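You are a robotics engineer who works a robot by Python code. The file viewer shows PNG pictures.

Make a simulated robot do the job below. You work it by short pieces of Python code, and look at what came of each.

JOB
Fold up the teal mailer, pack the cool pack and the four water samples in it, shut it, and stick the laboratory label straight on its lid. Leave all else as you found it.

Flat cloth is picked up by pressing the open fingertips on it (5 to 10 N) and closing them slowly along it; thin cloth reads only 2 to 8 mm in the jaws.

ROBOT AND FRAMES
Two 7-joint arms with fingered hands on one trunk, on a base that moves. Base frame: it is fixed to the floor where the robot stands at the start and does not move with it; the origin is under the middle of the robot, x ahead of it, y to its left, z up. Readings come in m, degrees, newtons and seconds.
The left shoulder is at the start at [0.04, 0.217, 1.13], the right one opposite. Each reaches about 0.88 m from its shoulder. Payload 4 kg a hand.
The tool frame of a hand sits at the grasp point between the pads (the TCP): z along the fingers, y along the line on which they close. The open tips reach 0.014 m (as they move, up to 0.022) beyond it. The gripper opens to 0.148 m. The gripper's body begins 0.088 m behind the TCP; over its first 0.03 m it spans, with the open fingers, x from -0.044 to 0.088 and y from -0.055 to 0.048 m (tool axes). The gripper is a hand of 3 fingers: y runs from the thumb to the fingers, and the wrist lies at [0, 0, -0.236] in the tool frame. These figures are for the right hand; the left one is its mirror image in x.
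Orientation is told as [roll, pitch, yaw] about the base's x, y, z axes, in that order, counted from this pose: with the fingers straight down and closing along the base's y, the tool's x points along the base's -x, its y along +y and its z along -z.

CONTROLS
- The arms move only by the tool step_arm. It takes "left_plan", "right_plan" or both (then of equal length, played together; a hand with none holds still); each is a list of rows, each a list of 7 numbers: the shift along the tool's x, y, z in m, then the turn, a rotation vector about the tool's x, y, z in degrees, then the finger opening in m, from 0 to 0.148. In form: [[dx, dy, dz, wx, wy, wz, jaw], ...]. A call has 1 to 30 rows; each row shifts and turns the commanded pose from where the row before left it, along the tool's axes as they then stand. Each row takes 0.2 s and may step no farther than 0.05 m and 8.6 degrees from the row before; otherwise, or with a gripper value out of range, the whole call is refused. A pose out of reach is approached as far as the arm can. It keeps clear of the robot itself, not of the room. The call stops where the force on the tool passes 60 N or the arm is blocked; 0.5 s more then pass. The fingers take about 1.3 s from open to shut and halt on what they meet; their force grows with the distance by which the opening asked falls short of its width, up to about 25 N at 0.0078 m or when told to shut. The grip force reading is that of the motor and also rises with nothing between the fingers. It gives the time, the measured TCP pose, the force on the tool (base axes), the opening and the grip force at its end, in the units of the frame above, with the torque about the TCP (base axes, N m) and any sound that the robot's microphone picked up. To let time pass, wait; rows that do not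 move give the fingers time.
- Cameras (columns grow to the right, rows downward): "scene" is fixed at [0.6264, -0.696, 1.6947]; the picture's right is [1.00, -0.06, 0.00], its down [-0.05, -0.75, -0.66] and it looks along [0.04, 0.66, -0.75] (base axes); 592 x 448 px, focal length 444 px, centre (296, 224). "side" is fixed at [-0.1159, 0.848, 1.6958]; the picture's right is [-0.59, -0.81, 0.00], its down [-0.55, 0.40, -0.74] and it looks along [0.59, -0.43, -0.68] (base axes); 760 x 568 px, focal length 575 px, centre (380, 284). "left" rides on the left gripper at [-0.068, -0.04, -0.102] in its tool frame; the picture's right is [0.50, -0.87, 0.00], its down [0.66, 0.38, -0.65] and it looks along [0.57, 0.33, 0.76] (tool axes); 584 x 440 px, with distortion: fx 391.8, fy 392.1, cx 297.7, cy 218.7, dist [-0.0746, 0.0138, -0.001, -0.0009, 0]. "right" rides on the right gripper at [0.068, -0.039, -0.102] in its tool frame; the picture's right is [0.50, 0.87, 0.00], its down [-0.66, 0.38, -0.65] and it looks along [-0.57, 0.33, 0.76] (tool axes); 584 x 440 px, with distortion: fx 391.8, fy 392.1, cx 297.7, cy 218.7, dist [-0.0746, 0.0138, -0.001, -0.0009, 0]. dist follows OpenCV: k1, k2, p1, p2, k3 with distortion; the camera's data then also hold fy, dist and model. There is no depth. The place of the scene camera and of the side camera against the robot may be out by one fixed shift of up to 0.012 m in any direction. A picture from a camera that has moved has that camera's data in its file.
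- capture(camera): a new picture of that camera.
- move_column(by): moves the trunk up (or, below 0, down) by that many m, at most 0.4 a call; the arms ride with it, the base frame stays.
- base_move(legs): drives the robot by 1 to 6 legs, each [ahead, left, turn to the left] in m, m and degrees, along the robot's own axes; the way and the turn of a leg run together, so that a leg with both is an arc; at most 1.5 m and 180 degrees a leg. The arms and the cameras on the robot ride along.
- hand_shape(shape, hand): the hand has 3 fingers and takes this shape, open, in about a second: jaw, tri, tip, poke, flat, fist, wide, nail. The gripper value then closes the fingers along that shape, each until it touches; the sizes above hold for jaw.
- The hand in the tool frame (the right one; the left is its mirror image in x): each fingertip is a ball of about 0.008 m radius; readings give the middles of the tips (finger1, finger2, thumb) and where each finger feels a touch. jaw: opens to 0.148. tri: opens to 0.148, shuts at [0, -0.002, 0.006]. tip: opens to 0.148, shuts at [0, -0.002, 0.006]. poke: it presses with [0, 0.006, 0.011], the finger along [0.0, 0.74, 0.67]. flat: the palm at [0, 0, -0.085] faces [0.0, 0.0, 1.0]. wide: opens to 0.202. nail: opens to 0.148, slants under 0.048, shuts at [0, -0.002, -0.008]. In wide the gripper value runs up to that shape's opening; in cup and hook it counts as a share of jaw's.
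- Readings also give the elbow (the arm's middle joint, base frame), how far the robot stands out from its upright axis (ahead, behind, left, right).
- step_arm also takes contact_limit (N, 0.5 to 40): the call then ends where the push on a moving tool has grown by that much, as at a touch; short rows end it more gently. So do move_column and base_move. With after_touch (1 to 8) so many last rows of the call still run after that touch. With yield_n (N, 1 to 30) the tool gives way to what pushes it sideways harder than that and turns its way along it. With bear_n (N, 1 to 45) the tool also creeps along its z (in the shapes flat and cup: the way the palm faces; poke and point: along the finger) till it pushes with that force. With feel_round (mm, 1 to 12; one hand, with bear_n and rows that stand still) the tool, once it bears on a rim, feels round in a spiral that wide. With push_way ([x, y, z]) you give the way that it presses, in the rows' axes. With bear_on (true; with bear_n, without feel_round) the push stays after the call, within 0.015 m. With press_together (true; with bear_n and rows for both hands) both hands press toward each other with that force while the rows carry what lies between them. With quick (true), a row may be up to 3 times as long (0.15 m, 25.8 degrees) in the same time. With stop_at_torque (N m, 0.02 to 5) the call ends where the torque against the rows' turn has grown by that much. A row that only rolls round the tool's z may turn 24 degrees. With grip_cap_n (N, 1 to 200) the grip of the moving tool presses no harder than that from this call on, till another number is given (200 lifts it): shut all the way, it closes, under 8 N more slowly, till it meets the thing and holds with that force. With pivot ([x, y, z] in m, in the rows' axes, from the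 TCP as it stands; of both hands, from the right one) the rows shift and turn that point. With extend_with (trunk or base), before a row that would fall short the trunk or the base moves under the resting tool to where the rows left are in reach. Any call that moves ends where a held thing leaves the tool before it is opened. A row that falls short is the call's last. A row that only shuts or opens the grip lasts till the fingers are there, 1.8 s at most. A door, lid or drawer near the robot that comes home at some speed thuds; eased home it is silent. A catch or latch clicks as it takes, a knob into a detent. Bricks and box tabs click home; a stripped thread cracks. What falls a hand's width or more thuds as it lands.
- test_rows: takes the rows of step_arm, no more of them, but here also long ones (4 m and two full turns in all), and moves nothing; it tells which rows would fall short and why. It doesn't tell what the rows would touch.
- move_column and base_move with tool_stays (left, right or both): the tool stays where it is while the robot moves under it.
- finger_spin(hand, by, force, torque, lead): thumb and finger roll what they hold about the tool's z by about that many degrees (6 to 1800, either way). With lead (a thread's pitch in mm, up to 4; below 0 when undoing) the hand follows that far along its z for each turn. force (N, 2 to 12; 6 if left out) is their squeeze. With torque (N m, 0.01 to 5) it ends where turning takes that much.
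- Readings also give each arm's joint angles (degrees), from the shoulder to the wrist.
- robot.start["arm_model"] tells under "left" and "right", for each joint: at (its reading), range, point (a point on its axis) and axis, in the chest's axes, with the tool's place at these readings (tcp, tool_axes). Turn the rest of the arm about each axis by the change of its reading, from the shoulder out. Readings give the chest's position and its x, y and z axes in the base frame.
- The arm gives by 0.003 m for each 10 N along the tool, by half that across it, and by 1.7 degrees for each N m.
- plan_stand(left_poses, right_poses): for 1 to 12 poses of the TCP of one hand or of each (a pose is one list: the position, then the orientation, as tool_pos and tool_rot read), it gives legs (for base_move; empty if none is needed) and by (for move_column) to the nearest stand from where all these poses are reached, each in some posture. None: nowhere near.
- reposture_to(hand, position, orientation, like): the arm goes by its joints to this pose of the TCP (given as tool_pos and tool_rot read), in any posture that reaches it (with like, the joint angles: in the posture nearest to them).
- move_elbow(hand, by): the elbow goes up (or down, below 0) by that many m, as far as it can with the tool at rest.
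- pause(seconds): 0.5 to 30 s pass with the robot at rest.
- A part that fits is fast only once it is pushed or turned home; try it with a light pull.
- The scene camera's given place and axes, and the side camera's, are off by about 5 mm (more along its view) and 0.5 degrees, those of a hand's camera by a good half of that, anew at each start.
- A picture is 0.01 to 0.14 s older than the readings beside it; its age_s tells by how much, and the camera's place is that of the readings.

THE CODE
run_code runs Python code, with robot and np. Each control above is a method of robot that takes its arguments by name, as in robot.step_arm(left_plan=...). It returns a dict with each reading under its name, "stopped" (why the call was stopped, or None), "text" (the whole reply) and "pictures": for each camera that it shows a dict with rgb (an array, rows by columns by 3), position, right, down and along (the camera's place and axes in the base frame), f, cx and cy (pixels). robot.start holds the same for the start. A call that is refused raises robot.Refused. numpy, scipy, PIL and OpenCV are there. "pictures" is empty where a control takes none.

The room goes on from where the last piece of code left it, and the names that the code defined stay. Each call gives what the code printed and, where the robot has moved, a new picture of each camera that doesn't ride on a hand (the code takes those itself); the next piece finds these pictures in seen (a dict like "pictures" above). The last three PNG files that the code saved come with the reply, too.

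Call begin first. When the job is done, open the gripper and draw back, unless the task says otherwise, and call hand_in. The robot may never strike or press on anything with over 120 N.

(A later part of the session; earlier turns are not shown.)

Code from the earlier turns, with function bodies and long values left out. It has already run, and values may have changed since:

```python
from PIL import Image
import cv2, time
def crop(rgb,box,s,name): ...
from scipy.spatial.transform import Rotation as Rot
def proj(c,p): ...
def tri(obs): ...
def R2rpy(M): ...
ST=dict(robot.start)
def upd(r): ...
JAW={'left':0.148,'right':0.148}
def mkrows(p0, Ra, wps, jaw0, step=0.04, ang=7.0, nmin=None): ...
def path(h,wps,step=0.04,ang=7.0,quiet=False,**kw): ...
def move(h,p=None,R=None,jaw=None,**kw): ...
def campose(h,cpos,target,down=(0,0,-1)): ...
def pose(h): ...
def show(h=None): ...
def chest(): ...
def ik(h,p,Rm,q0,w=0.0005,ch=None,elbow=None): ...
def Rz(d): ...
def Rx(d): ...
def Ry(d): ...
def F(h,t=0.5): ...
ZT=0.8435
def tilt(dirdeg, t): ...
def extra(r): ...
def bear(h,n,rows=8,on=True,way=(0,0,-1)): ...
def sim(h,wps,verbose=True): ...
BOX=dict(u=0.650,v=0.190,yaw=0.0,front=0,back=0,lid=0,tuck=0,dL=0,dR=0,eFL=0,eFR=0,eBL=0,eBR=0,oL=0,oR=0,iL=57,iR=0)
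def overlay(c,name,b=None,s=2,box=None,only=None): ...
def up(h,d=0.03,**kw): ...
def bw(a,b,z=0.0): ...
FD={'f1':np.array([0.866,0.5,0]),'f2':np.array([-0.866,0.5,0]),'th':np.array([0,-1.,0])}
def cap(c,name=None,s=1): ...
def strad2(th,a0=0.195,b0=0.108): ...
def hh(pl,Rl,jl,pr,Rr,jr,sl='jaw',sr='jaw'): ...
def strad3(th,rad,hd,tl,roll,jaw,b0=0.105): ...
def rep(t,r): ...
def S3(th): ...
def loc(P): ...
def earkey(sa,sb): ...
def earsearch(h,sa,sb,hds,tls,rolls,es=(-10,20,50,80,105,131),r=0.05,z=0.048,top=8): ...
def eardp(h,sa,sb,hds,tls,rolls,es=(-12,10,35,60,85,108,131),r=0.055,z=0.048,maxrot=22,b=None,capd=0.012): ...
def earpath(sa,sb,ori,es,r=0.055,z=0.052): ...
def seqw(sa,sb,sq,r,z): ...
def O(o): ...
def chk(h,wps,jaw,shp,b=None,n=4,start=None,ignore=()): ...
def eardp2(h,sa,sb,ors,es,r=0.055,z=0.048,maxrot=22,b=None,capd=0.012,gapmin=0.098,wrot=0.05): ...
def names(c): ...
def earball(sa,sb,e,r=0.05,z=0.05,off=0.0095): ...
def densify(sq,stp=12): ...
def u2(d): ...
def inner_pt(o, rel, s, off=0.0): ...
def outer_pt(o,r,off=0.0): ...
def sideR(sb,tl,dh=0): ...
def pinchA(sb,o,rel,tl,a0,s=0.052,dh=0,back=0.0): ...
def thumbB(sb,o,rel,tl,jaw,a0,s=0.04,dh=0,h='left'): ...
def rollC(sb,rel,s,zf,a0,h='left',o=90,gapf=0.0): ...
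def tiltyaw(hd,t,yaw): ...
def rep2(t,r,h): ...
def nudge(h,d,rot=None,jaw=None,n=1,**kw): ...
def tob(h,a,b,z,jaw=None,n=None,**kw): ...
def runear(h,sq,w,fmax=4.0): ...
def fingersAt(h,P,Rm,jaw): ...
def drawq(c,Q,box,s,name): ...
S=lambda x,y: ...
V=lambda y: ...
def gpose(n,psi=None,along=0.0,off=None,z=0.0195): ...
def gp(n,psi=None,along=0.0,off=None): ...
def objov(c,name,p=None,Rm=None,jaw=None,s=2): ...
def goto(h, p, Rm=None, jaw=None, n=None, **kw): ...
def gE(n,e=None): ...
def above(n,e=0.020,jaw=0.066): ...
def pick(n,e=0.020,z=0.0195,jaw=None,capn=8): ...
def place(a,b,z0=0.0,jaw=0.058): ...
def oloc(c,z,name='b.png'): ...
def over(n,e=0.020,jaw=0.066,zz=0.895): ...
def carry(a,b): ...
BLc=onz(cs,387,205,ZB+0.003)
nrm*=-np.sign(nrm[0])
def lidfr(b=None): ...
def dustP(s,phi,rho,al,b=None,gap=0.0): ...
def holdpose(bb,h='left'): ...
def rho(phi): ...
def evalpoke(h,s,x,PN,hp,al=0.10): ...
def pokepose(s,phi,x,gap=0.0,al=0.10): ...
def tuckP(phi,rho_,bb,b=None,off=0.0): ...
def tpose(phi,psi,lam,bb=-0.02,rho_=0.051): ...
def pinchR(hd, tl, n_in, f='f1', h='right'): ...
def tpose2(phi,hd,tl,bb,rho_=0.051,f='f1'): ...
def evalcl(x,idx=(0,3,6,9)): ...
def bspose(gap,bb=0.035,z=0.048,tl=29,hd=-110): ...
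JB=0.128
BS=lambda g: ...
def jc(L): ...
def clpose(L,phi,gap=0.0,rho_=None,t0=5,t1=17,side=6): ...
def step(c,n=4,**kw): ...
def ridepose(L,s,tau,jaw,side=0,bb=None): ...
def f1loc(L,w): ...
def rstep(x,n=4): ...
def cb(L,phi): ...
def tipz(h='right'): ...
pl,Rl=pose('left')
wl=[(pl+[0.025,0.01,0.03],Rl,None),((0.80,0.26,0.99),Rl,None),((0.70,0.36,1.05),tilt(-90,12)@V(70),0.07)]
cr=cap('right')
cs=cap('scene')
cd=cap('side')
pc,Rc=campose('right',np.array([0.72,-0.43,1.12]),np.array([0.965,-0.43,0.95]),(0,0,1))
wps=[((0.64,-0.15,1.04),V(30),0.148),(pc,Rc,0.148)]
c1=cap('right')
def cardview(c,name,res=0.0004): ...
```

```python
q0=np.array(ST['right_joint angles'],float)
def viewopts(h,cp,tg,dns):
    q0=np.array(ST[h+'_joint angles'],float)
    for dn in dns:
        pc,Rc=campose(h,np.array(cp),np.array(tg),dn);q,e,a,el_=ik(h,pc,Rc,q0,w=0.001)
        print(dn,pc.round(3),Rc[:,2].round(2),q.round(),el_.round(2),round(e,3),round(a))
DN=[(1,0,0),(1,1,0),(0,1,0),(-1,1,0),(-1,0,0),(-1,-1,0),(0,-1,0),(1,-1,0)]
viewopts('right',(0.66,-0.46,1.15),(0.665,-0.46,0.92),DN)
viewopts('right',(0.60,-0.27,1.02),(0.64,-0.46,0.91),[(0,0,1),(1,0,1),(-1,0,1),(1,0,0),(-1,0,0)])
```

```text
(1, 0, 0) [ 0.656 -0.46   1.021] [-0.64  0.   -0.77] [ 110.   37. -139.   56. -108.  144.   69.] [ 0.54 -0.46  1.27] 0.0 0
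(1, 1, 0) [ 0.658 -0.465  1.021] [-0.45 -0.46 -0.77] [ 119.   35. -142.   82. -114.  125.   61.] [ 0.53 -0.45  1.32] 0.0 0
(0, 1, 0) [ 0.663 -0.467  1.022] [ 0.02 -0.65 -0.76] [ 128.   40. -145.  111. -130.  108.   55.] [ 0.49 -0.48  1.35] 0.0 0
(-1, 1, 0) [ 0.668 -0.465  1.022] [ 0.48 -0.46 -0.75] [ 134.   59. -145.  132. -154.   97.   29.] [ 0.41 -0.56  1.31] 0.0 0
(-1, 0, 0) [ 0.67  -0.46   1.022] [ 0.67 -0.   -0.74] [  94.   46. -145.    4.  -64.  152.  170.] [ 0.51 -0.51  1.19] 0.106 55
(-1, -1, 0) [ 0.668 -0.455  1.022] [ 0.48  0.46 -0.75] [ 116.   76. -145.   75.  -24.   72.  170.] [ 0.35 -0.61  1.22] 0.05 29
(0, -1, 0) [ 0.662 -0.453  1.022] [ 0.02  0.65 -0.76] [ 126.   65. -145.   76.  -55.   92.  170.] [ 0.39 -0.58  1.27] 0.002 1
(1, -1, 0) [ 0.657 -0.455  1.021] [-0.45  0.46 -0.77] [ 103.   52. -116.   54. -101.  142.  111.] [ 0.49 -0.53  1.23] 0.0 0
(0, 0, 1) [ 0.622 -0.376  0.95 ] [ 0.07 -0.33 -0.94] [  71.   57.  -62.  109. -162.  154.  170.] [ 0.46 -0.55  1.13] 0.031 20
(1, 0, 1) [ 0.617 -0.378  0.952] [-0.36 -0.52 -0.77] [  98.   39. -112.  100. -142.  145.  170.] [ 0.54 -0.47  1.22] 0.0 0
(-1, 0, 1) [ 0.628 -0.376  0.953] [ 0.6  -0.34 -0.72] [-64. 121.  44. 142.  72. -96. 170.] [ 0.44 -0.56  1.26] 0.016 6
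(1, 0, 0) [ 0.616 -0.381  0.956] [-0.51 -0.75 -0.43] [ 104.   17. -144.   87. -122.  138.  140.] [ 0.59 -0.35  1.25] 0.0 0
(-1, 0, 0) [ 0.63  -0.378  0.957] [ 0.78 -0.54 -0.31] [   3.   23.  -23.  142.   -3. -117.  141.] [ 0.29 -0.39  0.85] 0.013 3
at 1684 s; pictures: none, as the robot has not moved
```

```python
pc,Rc=campose('right',np.array([0.69,-0.485,1.13]),np.array([0.675,-0.465,0.92]),(1,0,0))
sim('right',[(pc,Rc)],False);move('right',pc,Rc,0.148)
cA=cap('right','a.png',2)
pc,Rc=campose('right',np.array([0.58,-0.40,1.10]),np.array([0.66,-0.46,0.92]),(1,0.3,0));print(pc,Rc[:,2])
sim('right',[(pc,Rc)],False);move('right',pc,Rc,0.148)
cB=cap('right','b.png',2)
```

```text
worst 0.003 doorgap 9.000 | right hand would fall short: row 1 (row 1: joint 3, 6 at its end (1 is at the shoulder); short by 0.004 m and 2.0 degrees; another posture of the arm reaches the last pose; with extend_with the robot looks for a place from which the rows are in reach)
  > right hand out of reach, approached as far as the arm can: row 9 (row 9: joint 3, 6 at its end (1 is at the shoulder); short by 0.003 m and 2.0 degrees)
R p [ 0.6798 -0.4733  1.0059] r [-19.5  38.8 -34.9] F [-0.8 -0.5  0. ] w 0.1474 g 0.0 el [ 0.56 -0.43  1.24] q [ 102   30 -146   33 -115  160   38]
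[ 0.6236 -0.4405  0.986 ] [-0.2829 -0.4737 -0.8339]
  worst 0.000 doorgap 9.000 | every row is in reach
R p [ 0.6215 -0.4393  0.9857] r [-32.9   7.2 -20.4] F [-0.5  0.3  0.2] w 0.1474 g 0.0 el [ 0.49 -0.52  1.25] q [ 107   50 -116  105 -139  138  107]
at 1688 s; pictures: scene, side, a.png, b.png
```

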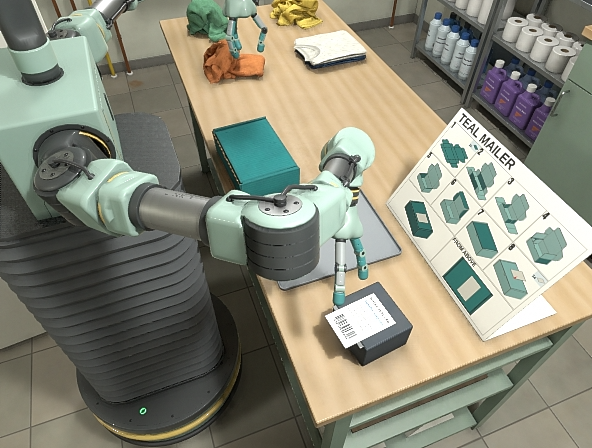

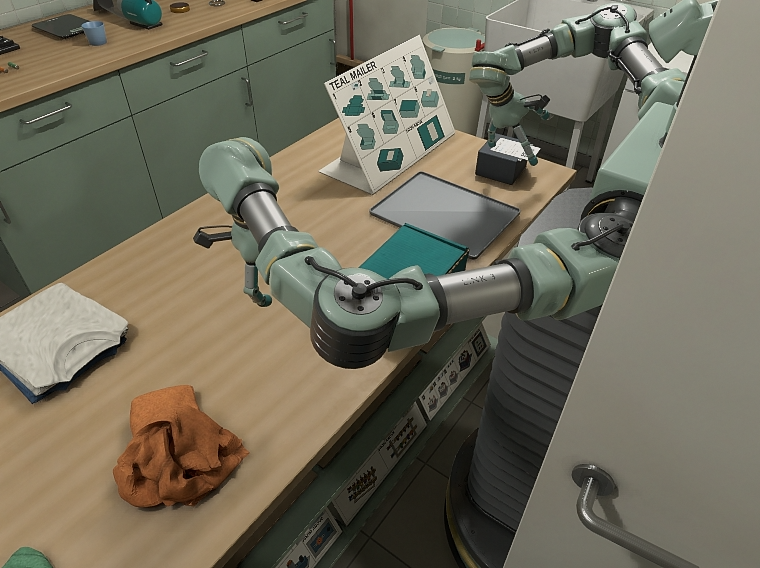

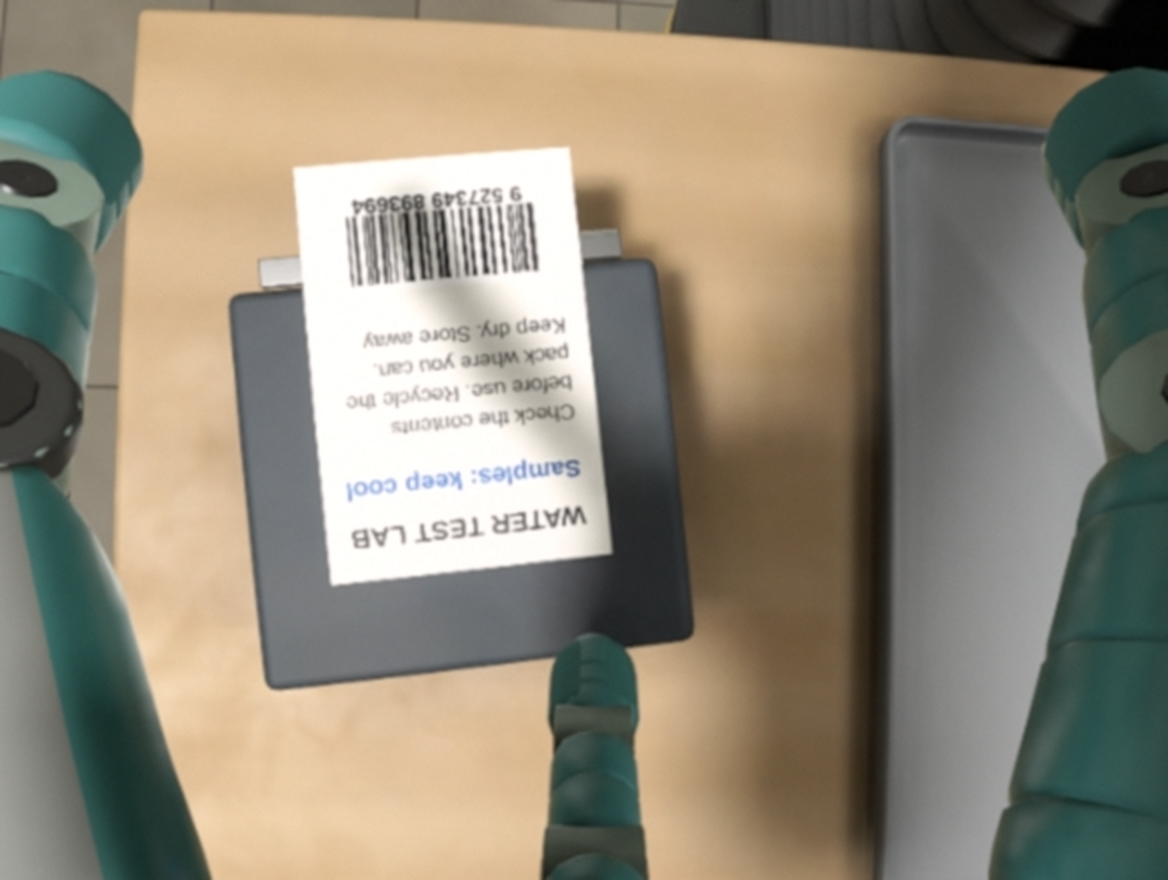

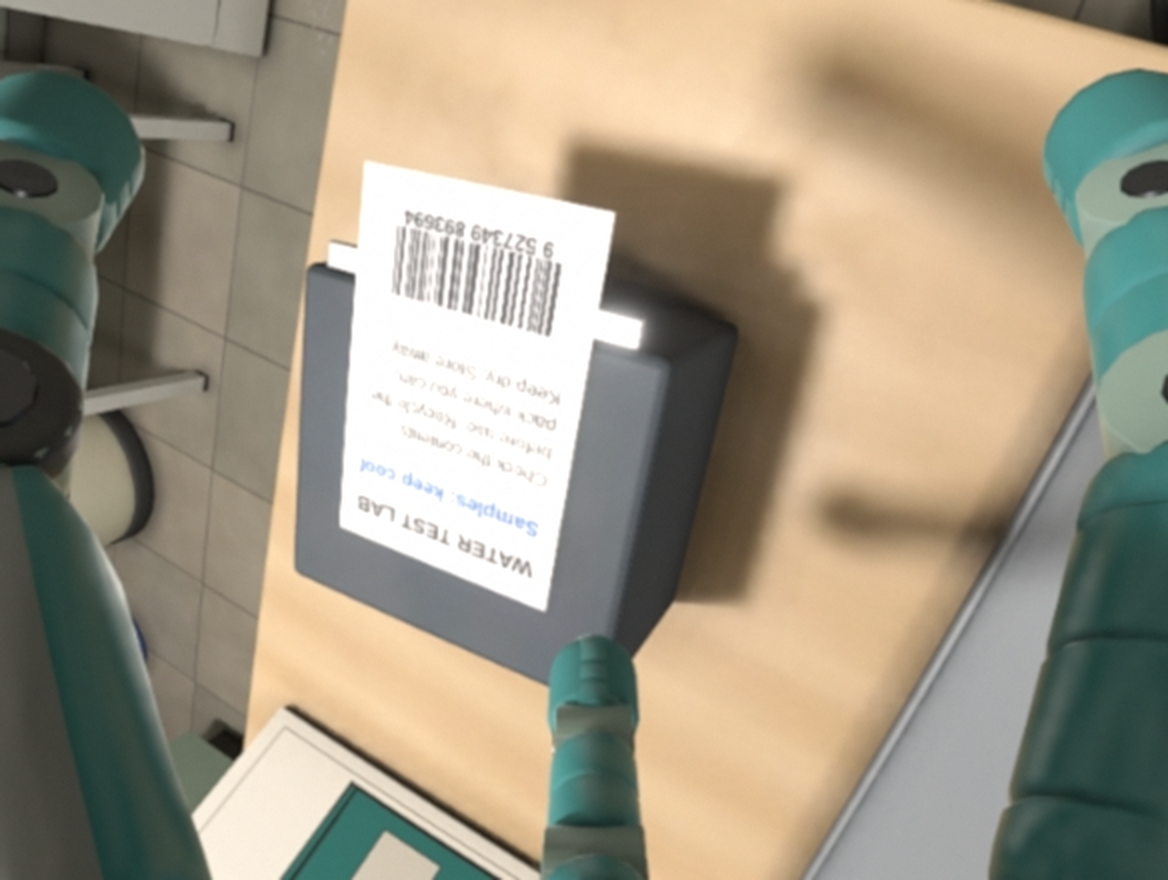

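```python
pr={'nearR':((293,167),(364,160)),'nearL':((569,148),(616,212)),'farL':((612,553),(546,611)),'farR':((331,586),(340,527)),
'barR':((258,259),(331,241)),'barL':((619,229),(643,320)),'dispNR':((230,296),(308,265)),'dispNL':((655,260),(668,362)),'dispFR':((269,688),(295,571))}
LB={}
for k,(a,b) in pr.items():
    p,e=tri([(cA,a[0]/2,a[1]/2),(cB,b[0]/2,b[1]/2)]);LB[k]=p;print(k,p.round(4),e)
print(np.linalg.norm(LB['nearR']-LB['nearL']),np.linalg.norm(LB['farR']-LB['farL']),np.linalg.norm(LB['farR']-LB['nearR']),np.linalg.norm(LB['farL']-LB['nearL']))
d=(LB['farR']+LB['farL']-LB['nearR']-LB['nearL'])/2;print(np.degrees(np.arctan2(d[1],d[0])),d)
```

```text
nearR [ 0.6081 -0.5488  0.9166] [0.0002, 0.0002]
nearL [ 0.5998 -0.4727  0.915 ] [0.0002, 0.0002]
farL [ 0.714  -0.4601  0.9158] [0.0003, 0.0003]
farR [ 0.7226 -0.5364  0.9166] [0.0004, 0.0004]
barR [ 0.6337 -0.5578  0.9149] [0.0006, 0.0006]
barL [ 0.6226 -0.4583  0.9144] [0.0002, 0.0002]
dispNR [ 0.6438 -0.5655  0.9143] [0.0004, 0.0004]
dispNL [ 0.6308 -0.4484  0.914 ] [0.0004, 0.0004]
dispFR [ 0.7507 -0.5535  0.9149] [0.0004, 0.0004]
0.07655044906629735 0.07677622219431207 0.11524631228930646 0.11486630798637446
6.2509259497975975 [0.1144 0.0125 0.0004]
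at 1688 s; pictures: none, as the robot has not moved
```

```python
LN=0.5*(LB['nearR']+LB['nearL']);LH=6.25
def labR(lh,pitch,rel,f='th',roll=0):
    # label frame: x along label (to far end), z up
    Lf=Rz(lh)@Ry(pitch)@Rx(roll);z=Lf@np.array([np.cos(np.radians(rel)),np.sin(np.radians(rel)),0]);w=Lf[:,2]
    d=FD[f];T_=np.stack([d,np.cross([0,0,1.],d),[0,0,1.]],1);return np.stack([w,np.cross(z,w),z],1)@T_.T,Lf
print(Ry(10)@np.array([1,0,0]))
ch0=chest();print(ch0)
def ikbest(p,Rm,dz,seeds):
    ch=(ch0[0]+np.array([0,0,dz]),ch0[1]);out=[]
    for s in seeds:
        q,e,a,el_=ik('right',p,Rm,np.array(s,float),w=0.0003,ch=ch)
        if e<0.002 and a<1: out.append((q.round().astype(int).tolist(),el_.round(2).tolist()))
    return out
seeds=[[60,60,-70,110,-100,40,100],[30,40,-30,110,-140,50,0],[10,40,0,110,0,-50,0],[20,60,-20,110,60,-40,-60]]
for rel in(0,25,45):
  for dz in(0,-0.15):
    Rm,Lf=labR(LH,0,rel);print('pick',rel,dz,ikbest(LN+Lf[:,0]*0.006,Rm,dz,seeds))
    for ub in(0.70,0.80):
        Rm,Lf=labR(1,15,rel);print('   place',ub,ikbest(np.array([ub-0.05,0.05,ZT+0.10]),Rm,dz,seeds))
```

```text
[ 0.9848  0.     -0.1736]
(array([ 0.2072, -0.0415,  1.1916]), array([[ 1.    ,  0.0009,  0.0043],
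       [-0.0009,  1.    ,  0.0004],
       [-0.0043, -0.0004,  1.    ]]))
pick 0 0 [([30, 88, -94, 112, -64, -76, -3], [0.26, -0.62, 1.16]), ([-40, 47, 19, 112, -139, -13, 15], [0.11, -0.53, 0.99]), ([-28, 87, -34, 112, -67, -71, -4], [0.25, -0.62, 1.15]), ([-12, 88, -51, 112, -65, -73, -4], [0.25, -0.62, 1.15])]
   place 0.7 [([23, -6, -72, 116, -11, -116, -87], [0.39, -0.19, 0.86]), ([24, -6, -72, 116, -10, -117, -86], [0.4, -0.2, 0.87])]
   place 0.8 [([35, -4, -67, 103, -4, -106, -85], [0.46, -0.21, 0.9]), ([36, -3, -68, 103, -2, -107, -83], [0.47, -0.21, 0.91])]
pick 0 -0.15 [([128, 126, -134, 131, -162, 9, 43], [0.1, -0.56, 0.9]), ([-22, 33, 49, 131, -117, 47, -31], [0.15, -0.48, 0.76]), ([-63, 60, 48, 131, -45, -13, -60], [0.1, -0.58, 0.95]), ([-53, 55, 46, 131, 10, -8, -120], [0.1, -0.57, 0.91])]
   place 0.7 [([34, -20, -62, 126, 9, -142, -93], [0.44, -0.11, 0.77]), ([34, -20, -62, 126, 8, -142, -94], [0.44, -0.11, 0.77])]
   place 0.8 [([129, -21, -133, 112, -162, 96, 121], [0.52, -0.11, 1.24]), ([129, -21, -133, 112, -162, 96, 121], [0.52, -0.11, 1.24]), ([48, -11, -58, 112, 18, -129, -88], [0.51, -0.16, 0.82]), ([48, -11, -58, 112, 19, -130, -87], [0.52, -0.16, 0.82])]
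pick 25 0 [([32, 88, -91, 92, -103, -72, 34], [0.26, -0.62, 1.16]), ([-12, 28, 45, 92, -89, 83, -101], [0.2, -0.45, 0.88]), ([-18, 87, -38, 92, -108, -69, 35], [0.25, -0.62, 1.15]), ([-2, 87, -55, 92, -106, -71, 34], [0.26, -0.62, 1.15])]
   place 0.7 [([33, 13, -76, 127, 1, -92, -88], [0.45, -0.31, 0.89]), ([26, 11, -69, 127, -2, -87, -99], [0.41, -0.3, 0.87])]
   place 0.8 [([45, 15, -74, 112, 4, -77, -87], [0.5, -0.32, 0.94]), ([37, 12, -65, 112, 3, -73, -99], [0.47, -0.31, 0.91])]
pick 25 -0.15 [([65, 106, -99, 109, -126, -49, 48], [0.17, -0.62, 1.07]), ([-8, 36, 53, 109, -95, 83, -72], [0.22, -0.49, 0.76]), ([-39, 55, 46, 109, -49, 46, -86], [0.14, -0.57, 0.88]), ([-54, 62, 48, 109, -24, 39, -105], [0.13, -0.59, 0.94])]
   place 0.7 [([49, 2, -65, 139, 37, -128, -80], [0.53, -0.25, 0.81]), ([45, 0, -61, 139, 34, -127, -87], [0.51, -0.23, 0.79])]
   place 0.8 [([60, 11, -66, 123, 33, -100, -85], [0.56, -0.3, 0.87]), ([55, 9, -61, 123, 32, -100, -91], [0.55, -0.29, 0.85])]
pick 45 0 [([32, 81, -82, 71, -125, -90, 65], [0.29, -0.61, 1.12]), ([-4, 42, 32, 71, -86, 106, -122], [0.25, -0.51, 0.93]), ([-14, 61, 5, 71, -44, 86, -134], [0.23, -0.58, 1.01]), ([-9, 74, -23, 71, -16, 84, -152], [0.25, -0.61, 1.08])]
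   place 0.7 [([30, 23, -65, 126, 8, -54, -112], [0.42, -0.38, 0.9])]
   place 0.8 [([16, -4, -22, 108, -162, 58, -30], [0.37, -0.22, 0.85]), ([16, -4, -22, 108, -162, 58, -30], [0.37, -0.22, 0.85]), ([16, -4, -22, 108, -162, 58, -30], [0.37, -0.22, 0.85]), ([41, 22, -65, 109, 13, -40, -116], [0.48, -0.37, 0.94])]
pick 45 -0.15 [([53, 97, -84, 89, -137, -77, 77], [0.23, -0.62, 1.06]), ([0, 45, 44, 89, -89, 105, -94], [0.26, -0.53, 0.8]), ([-26, 64, 34, 89, -47, 78, -107], [0.2, -0.59, 0.9]), ([-38, 71, 35, 89, -33, 74, -116], [0.2, -0.61, 0.95])]
   place 0.7 [([51, 18, -60, 139, 36, -86, -98], [0.53, -0.35, 0.83])]
   place 0.8 [([57, 21, -60, 120, 37, -63, -110], [0.54, -0.37, 0.86])]
at 1688 s; pictures: none, as the robot has not moved
```

```python
def chain(q,poses,dz=0.0,n=6,h='right'):
    ch=(ch0[0]+np.array([0,0,dz]),ch0[1]);out=[];p,Rm=poses[0];q=ik(h,p,Rm,np.array(q,float),w=0.0003,ch=ch)[0];worst=0;out.append(q.round().astype(int).tolist())
    for p1,R1 in poses[1:]:
        rv=Rot.from_matrix(Rm.T@R1).as_rotvec()
        for i in range(1,n+1):
            q,e,a,el_=ik(h,p+(p1-p)*i/n,Rm@Rot.from_rotvec(rv*i/n).as_matrix(),q,w=0.002,ch=ch);worst=max(worst,e)
        p,Rm=p1,R1;out.append(q.round().astype(int).tolist())
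    return out,el_.round(2),round(worst,3)
for rel,q0 in((10,[30,88,-94,105,-80,-76,10]),):
  for dz in(0,0.08):
    for yb in(45,60,75):
        Rm,Lf=labR(LH,0,rel);p0=LN+Lf[:,0]*0.006
        R2,L2=labR(yb,15,rel);c=np.array([0.74,0.07,0]);p2=c+Rz(yb)@np.array([-0.05,-0.019,ZT+0.102])
        R1,_=labR((LH+yb)/2,8,rel)
        print(rel,dz,yb,chain(q0,[(p0,Rm),(np.array([0.66,-0.25,0.98]),R1),(p2,R2)],dz))
```

```text
10 0 45 ([[31, 89, -94, 105, -80, -71, 10], [51, 76, -90, 134, -44, -34, -54], [72, 33, -104, 115, -10, -36, -75]], array([ 0.55, -0.43,  1.09]), np.float64(0.0))
10 0 60 ([[31, 89, -94, 105, -80, -71, 10], [51, 77, -86, 129, -67, -21, -37], [72, 34, -99, 102, -48, -1, -58]], array([ 0.54, -0.44,  1.09]), np.float64(0.0))
10 0 75 ([[31, 89, -94, 105, -80, -71, 10], [53, 77, -86, 123, -113, -16, 6], [89, 24, -126, 84, -133, -37, 56]], array([ 0.58, -0.39,  1.17]), np.float64(0.0))
10 0.08 45 ([[26, 78, -95, 91, -79, -79, 15], [46, 70, -96, 123, -63, -40, -38], [64, 30, -107, 104, -31, -32, -62]], array([ 0.54, -0.42,  1.12]), np.float64(0.0))
10 0.08 60 ([[26, 78, -95, 91, -79, -79, 15], [47, 71, -95, 118, -84, -31, -21], [48, 30, -75, 92, -75, 16, -59]], array([ 0.49, -0.42,  1.06]), np.float64(0.0))
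10 0.08 75 ([[26, 78, -95, 91, -79, -79, 15], [53, 71, -98, 113, -110, -30, 5], [79, 21, -126, 73, -131, -43, 52]], array([ 0.58, -0.36,  1.19]), np.float64(0.0))
at 1688 s; pictures: none, as the robot has not moved
```

```python
c0=bw(0.003,0,0)
wps=[((0.63,-0.35,1.03),V(20),0.10),((c0[0],c0[1]-0.02,0.99),V(30),0.10),((c0[0],c0[1],ZT+0.095),V(30),0.10)]
sim('right',wps+[((0.742,0.085,ZT+0.086),V(74))],False);print(hh(*pose('left'),0.07,(0.742,0.085,ZT+0.086),V(74),0.1))
path('right',wps)
r=goto('right',(c0[0],c0[1],ZT+0.080),V(30),contact_limit=4,n=8);print(tipz())
r=bear('right',10,rows=6,on=False);show('right');print(r.get('right_touch'),tipz())
p,Rm=pose('right');rows=mkrows(p,Rm,[((p[0]+0.05,p[1]+0.005,p[2]),Rz(6)@Rm,JAW['right'],10),((0.742,0.085,p[2]),Rz(44)@Rm,JAW['right'],18)],JAW['right'])
r=upd(robot.step_arm(right_plan=rows+[[0,0,0,0,0,0,JAW['right']]]*2,bear_n=10));show('right');print(extra(r),r.get('right_touch'))
up('right',0.07)
BOX.update(u=0.74,v=0.083,yaw=45)
cr=cap('right');overlay(cr,'a.png');cs=cap('scene');overlay(cs,'b.png',s=6,box=(220,80,380,220))
```

```text
worst 0.000 doorgap 9.000 | every row is in reach
(0.181, 'f2.tip', 'f2.m')
R p [0.632  0.0735 0.9367] r [-0.1  0.3 29.9] F [-0.6 -0.5  0.4] w 0.0996 g 0.0 el [ 0.61 -0.21  1.19] q [  90   -4  -93   88 -124  106  118]
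STOPPED stopped in row 8 (right hand): the force on the tool changed by as much as was asked; the commanded pose now lies on the row's line, as far along as the tool got
  > stopped in row 8 (right hand): the force on the tool changed by as much as was asked; the commanded pose now lies on the row's line, as far along as the tool got
[array([-0.0546,  0.0023,  0.0806]), array([0.0335, 0.0498, 0.0813]), array([ 0.031 , -0.0505,  0.0799])]
R p [0.6358 0.0735 0.9285] r [ 0.  -0.6 29.9] F [-0.4 -0.9  8.2] w 0.0999 g 0.1 el [ 0.61 -0.21  1.18] q [  89   -3  -93   88 -125  105  119]
[None, [-0.0543, 0.027, 0.014], [-0.0039, -0.0624, 0.0142]] [array([-0.0532,  0.0012,  0.0788]), array([0.0348, 0.0486, 0.0802]), array([ 0.0323, -0.0517,  0.0786])]
R p [0.7378 0.0863 0.9292] r [ 1.   0.7 73.4] F [-4.2  0.9  9.9] w 0.0983 g 0.0 el [ 0.59 -0.15  1.2 ] q [  92  -12 -100   53 -112  101   50]
 [[0.0519, 0.0255, 0.0153], None, None]
at 1706 s; pictures: scene, side, a.png, b.png
```

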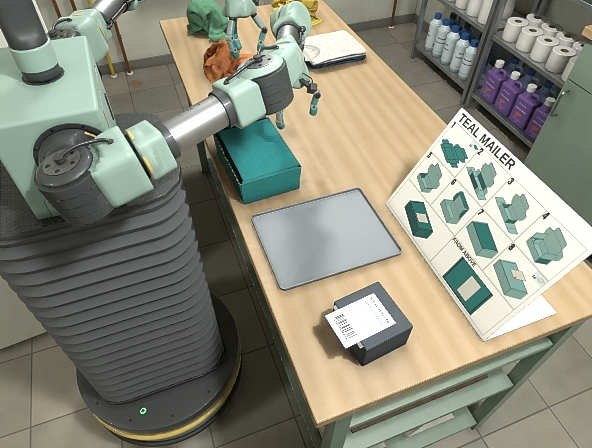

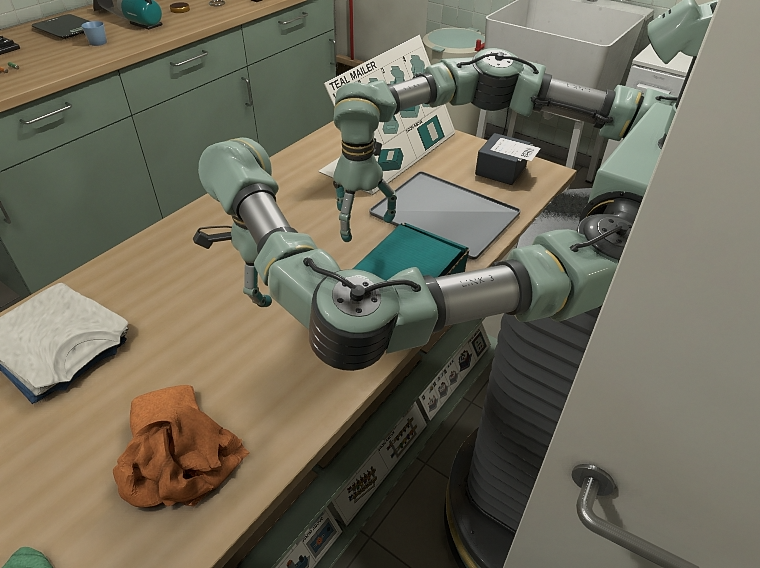

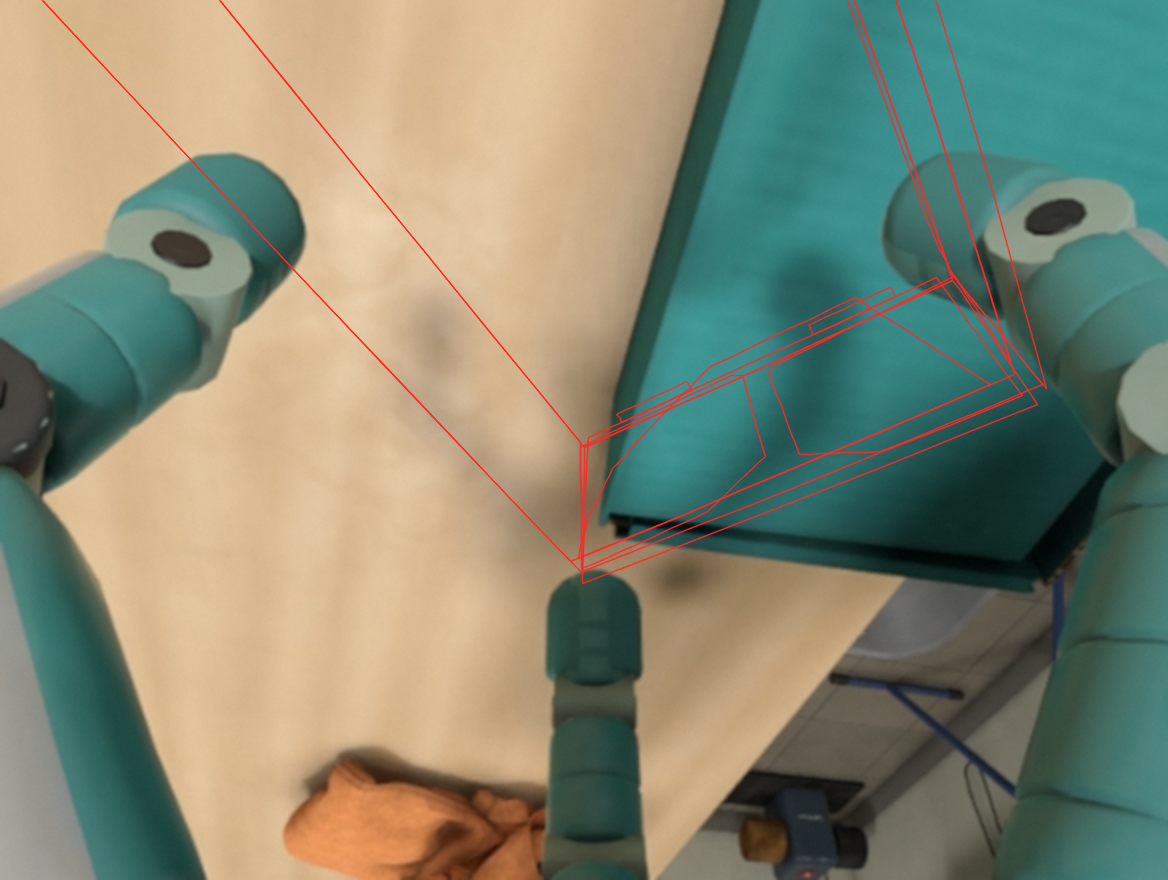

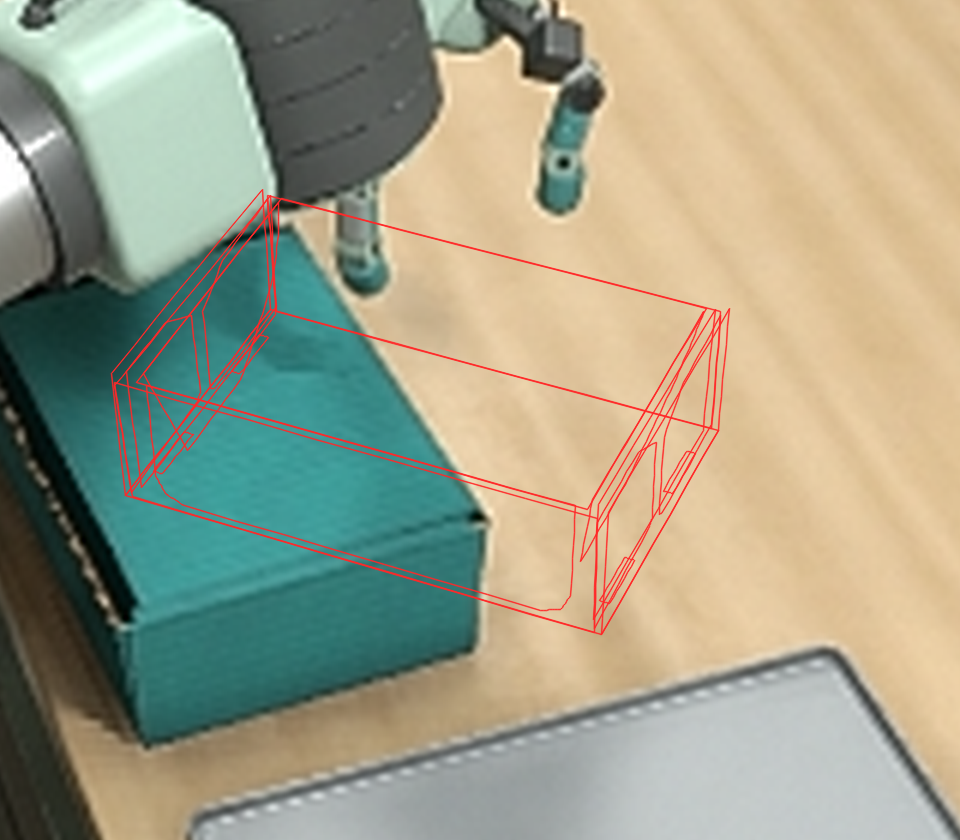

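```python
BOX.update(u=0.632,v=0.074,yaw=1.1,back=87,lid=93)
move('right',(0.60,0.03,1.03),V(60),0.148)
cr=cap('right');overlay(cr,'a.png');oloc(cr,0.072,'b.png');cs=cap('scene');crop(cs['rgb'],(205,110,315,215),9,'c.png')
```

```text
R p [0.6016 0.0296 1.0307] r [ 0.  -0.2 60.1] F [-0.4 -0.2 -0.4] w 0.1478 g 0.2 el [ 0.6  -0.26  1.27] q [ 102    4  -90  102 -113  107   93]
at 1707 s; pictures: scene, side, a.png, b.png, c.png
```

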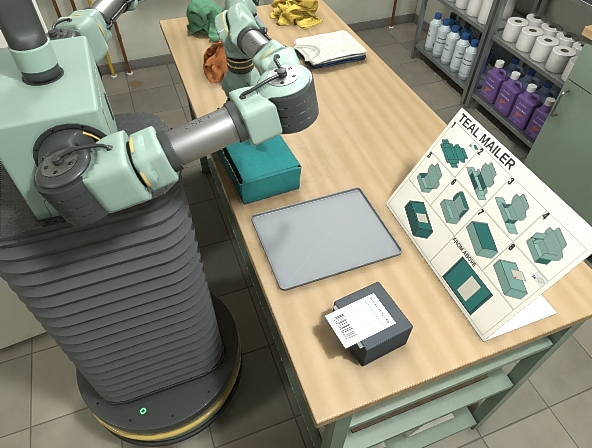

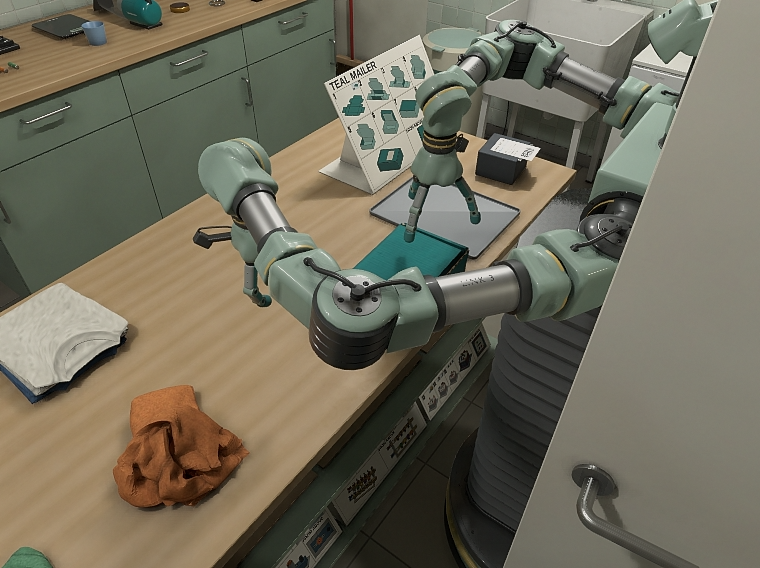

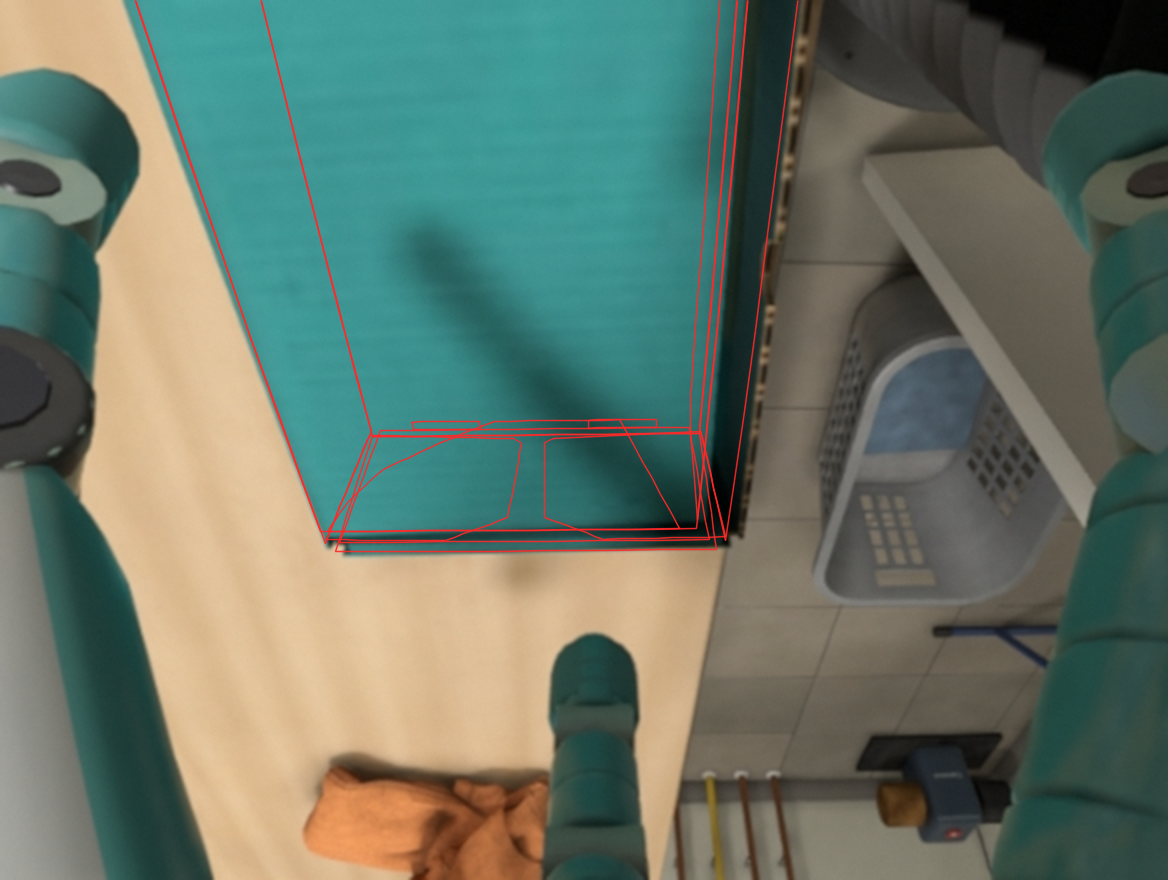

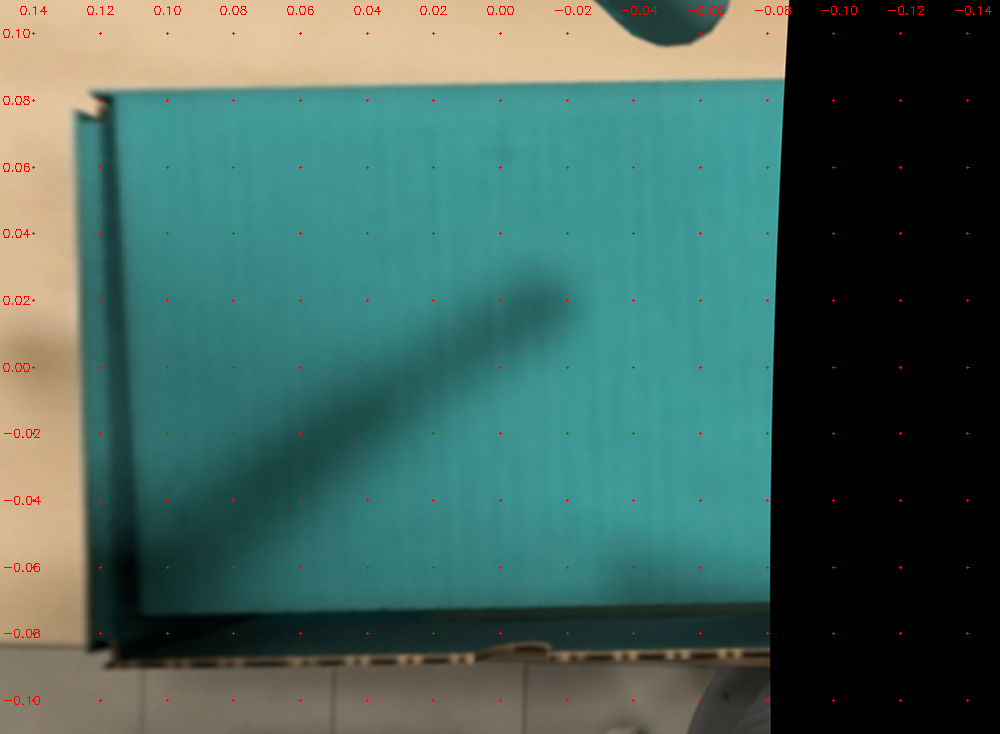

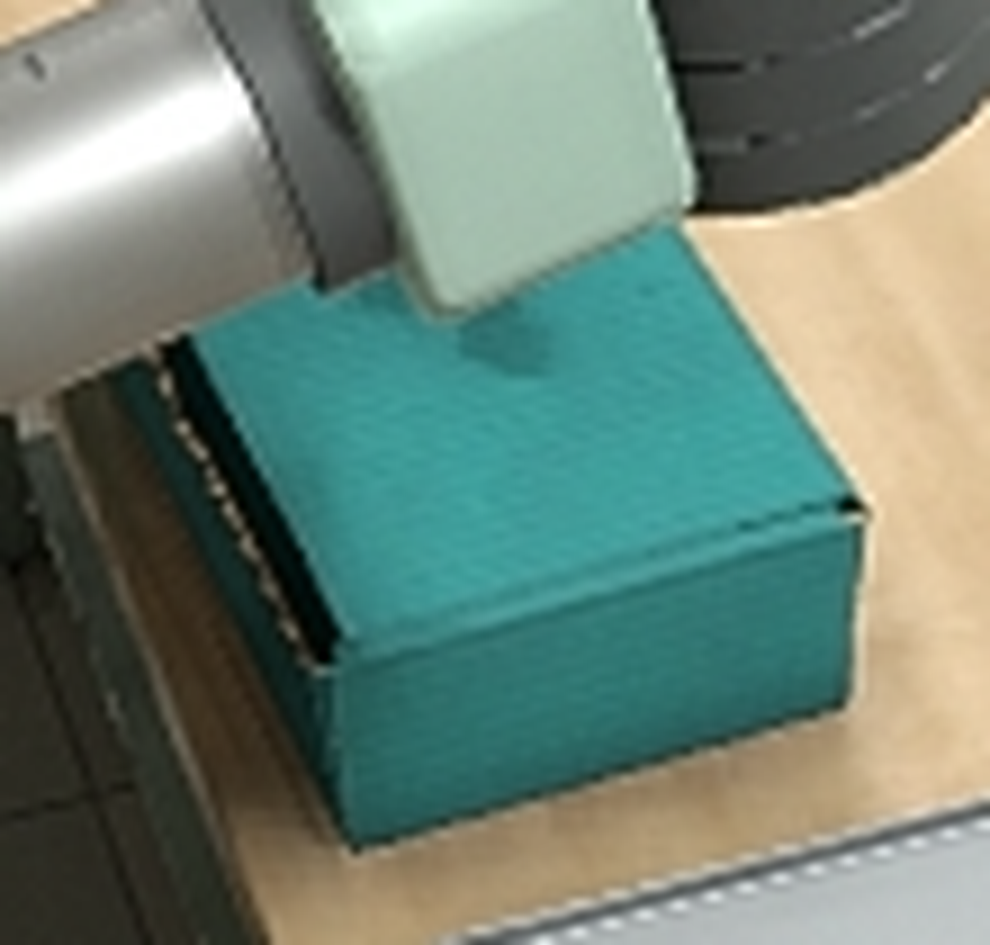

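```python
BOX.update(u=0.631,v=0.075,yaw=2.1,front=86.5)
def pushpose(c,y,a=-0.134,b=-0.025,z=0.04): return np.array([c[0],c[1],ZT])+Rz(y)@np.array([a,b,z]),V(30+y),0.148
c0=np.array([BOX['u'],BOX['v']]);y0=BOX['yaw']
c1=c0+0.025*np.array([np.cos(np.radians(y0)),np.sin(np.radians(y0))]);cor=c1+(Rz(y0)@np.array([0.01,0.125,0]))[:2]
arc=[pushpose(cor+(Rz(t)@np.r_[c1-cor,0])[:2],y0+t) for t in np.linspace(0,44,12)];print(cor+(Rz(44)@np.r_[c1-cor,0])[:2])
pre=[pushpose(c0,y0,a=-0.147,z=0.12),pushpose(c0,y0,a=-0.147)]
chk('right',pre,0.148,'jaw');sim('right',pre+[arc[0],arc[6],arc[-1]])
```

```text
[0.7445 0.1073]
   front/th.tip:38 | front/th.d:11
   q [  89   -3  -88  119 -126  112  144] el [ 0.61 -0.21  1.19] err 0.000
   q [  81   -3  -97  118 -135  107  145] el [ 0.6  -0.21  1.13] err 0.000
   q [  82   -1  -97  112 -132  105  138] el [ 0.61 -0.22  1.14] err 0.000
   q [  87    7 -100  105 -125   97  103] el [ 0.61 -0.27  1.17] err 0.000
   q [  89    7 -102   91 -119   92   70] el [ 0.61 -0.27  1.18] err 0.000
  worst 0.000 doorgap 9.000 | every row is in reach
at 1707 s; pictures: scene, side
```

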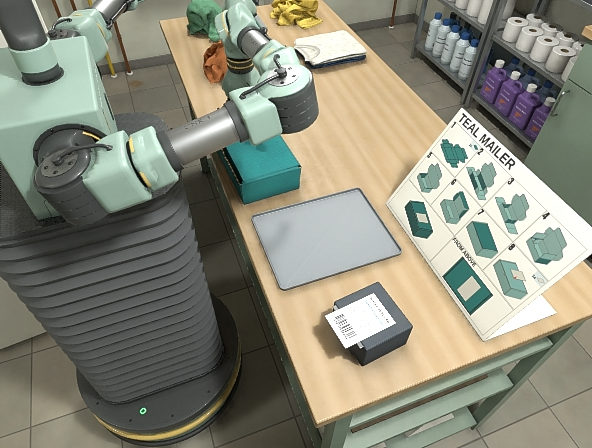

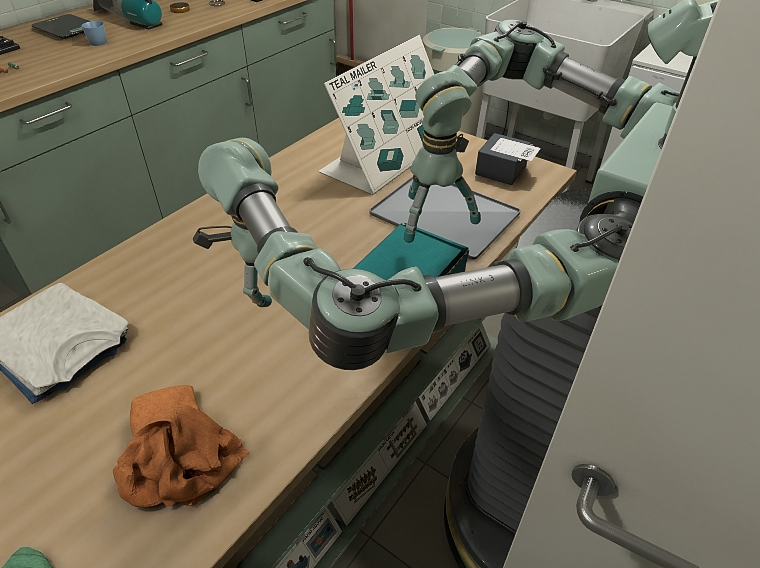

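```python
path('right',pre,step=0.03)
r=path('right',arc[:6],step=0.006,ang=2);print(r.get('right_touch'))
r=path('right',arc[6:],step=0.006,ang=2);print(r.get('right_touch'))
BOX.update(u=0.7445,v=0.1073,yaw=46.1)
cr=cap('right');overlay(cr,'a.png');cs=cap('scene');overlay(cs,'b.png',s=6,box=(220,80,380,220));cd=cap('side');overlay(cd,'c.png',s=5,box=(270,170,470,350))
```

```text
R p [0.4846 0.0431 0.8852] r [-0.1  0.1 32. ] F [-0.7 -0.4 -0.7] w 0.1478 g 0.1 el [ 0.6  -0.21  1.14] q [  82   -3  -97  119 -135  107  146]
R p [0.582  0.0069 0.881 ] r [ 0.4  0.2 52. ] F [-1.2 -0.8  0.1] w 0.1478 g 0.1 el [ 0.61 -0.27  1.16] q [  86    6 -100  108 -126   97  111]
[None, None, [-0.0074, -0.0828, -0.0164]]
R p [ 0.6695 -0.004   0.8843] r [-0.2  0.2 75.9] F [-0.9 -0.2  0. ] w 0.1478 g 0.0 el [ 0.61 -0.27  1.19] q [  90    7 -104   91 -118   92   72]
[None, None, [-0.0054, -0.0898, 0.0035]]
at 1718 s; pictures: scene, side, a.png, b.png, c.png
```

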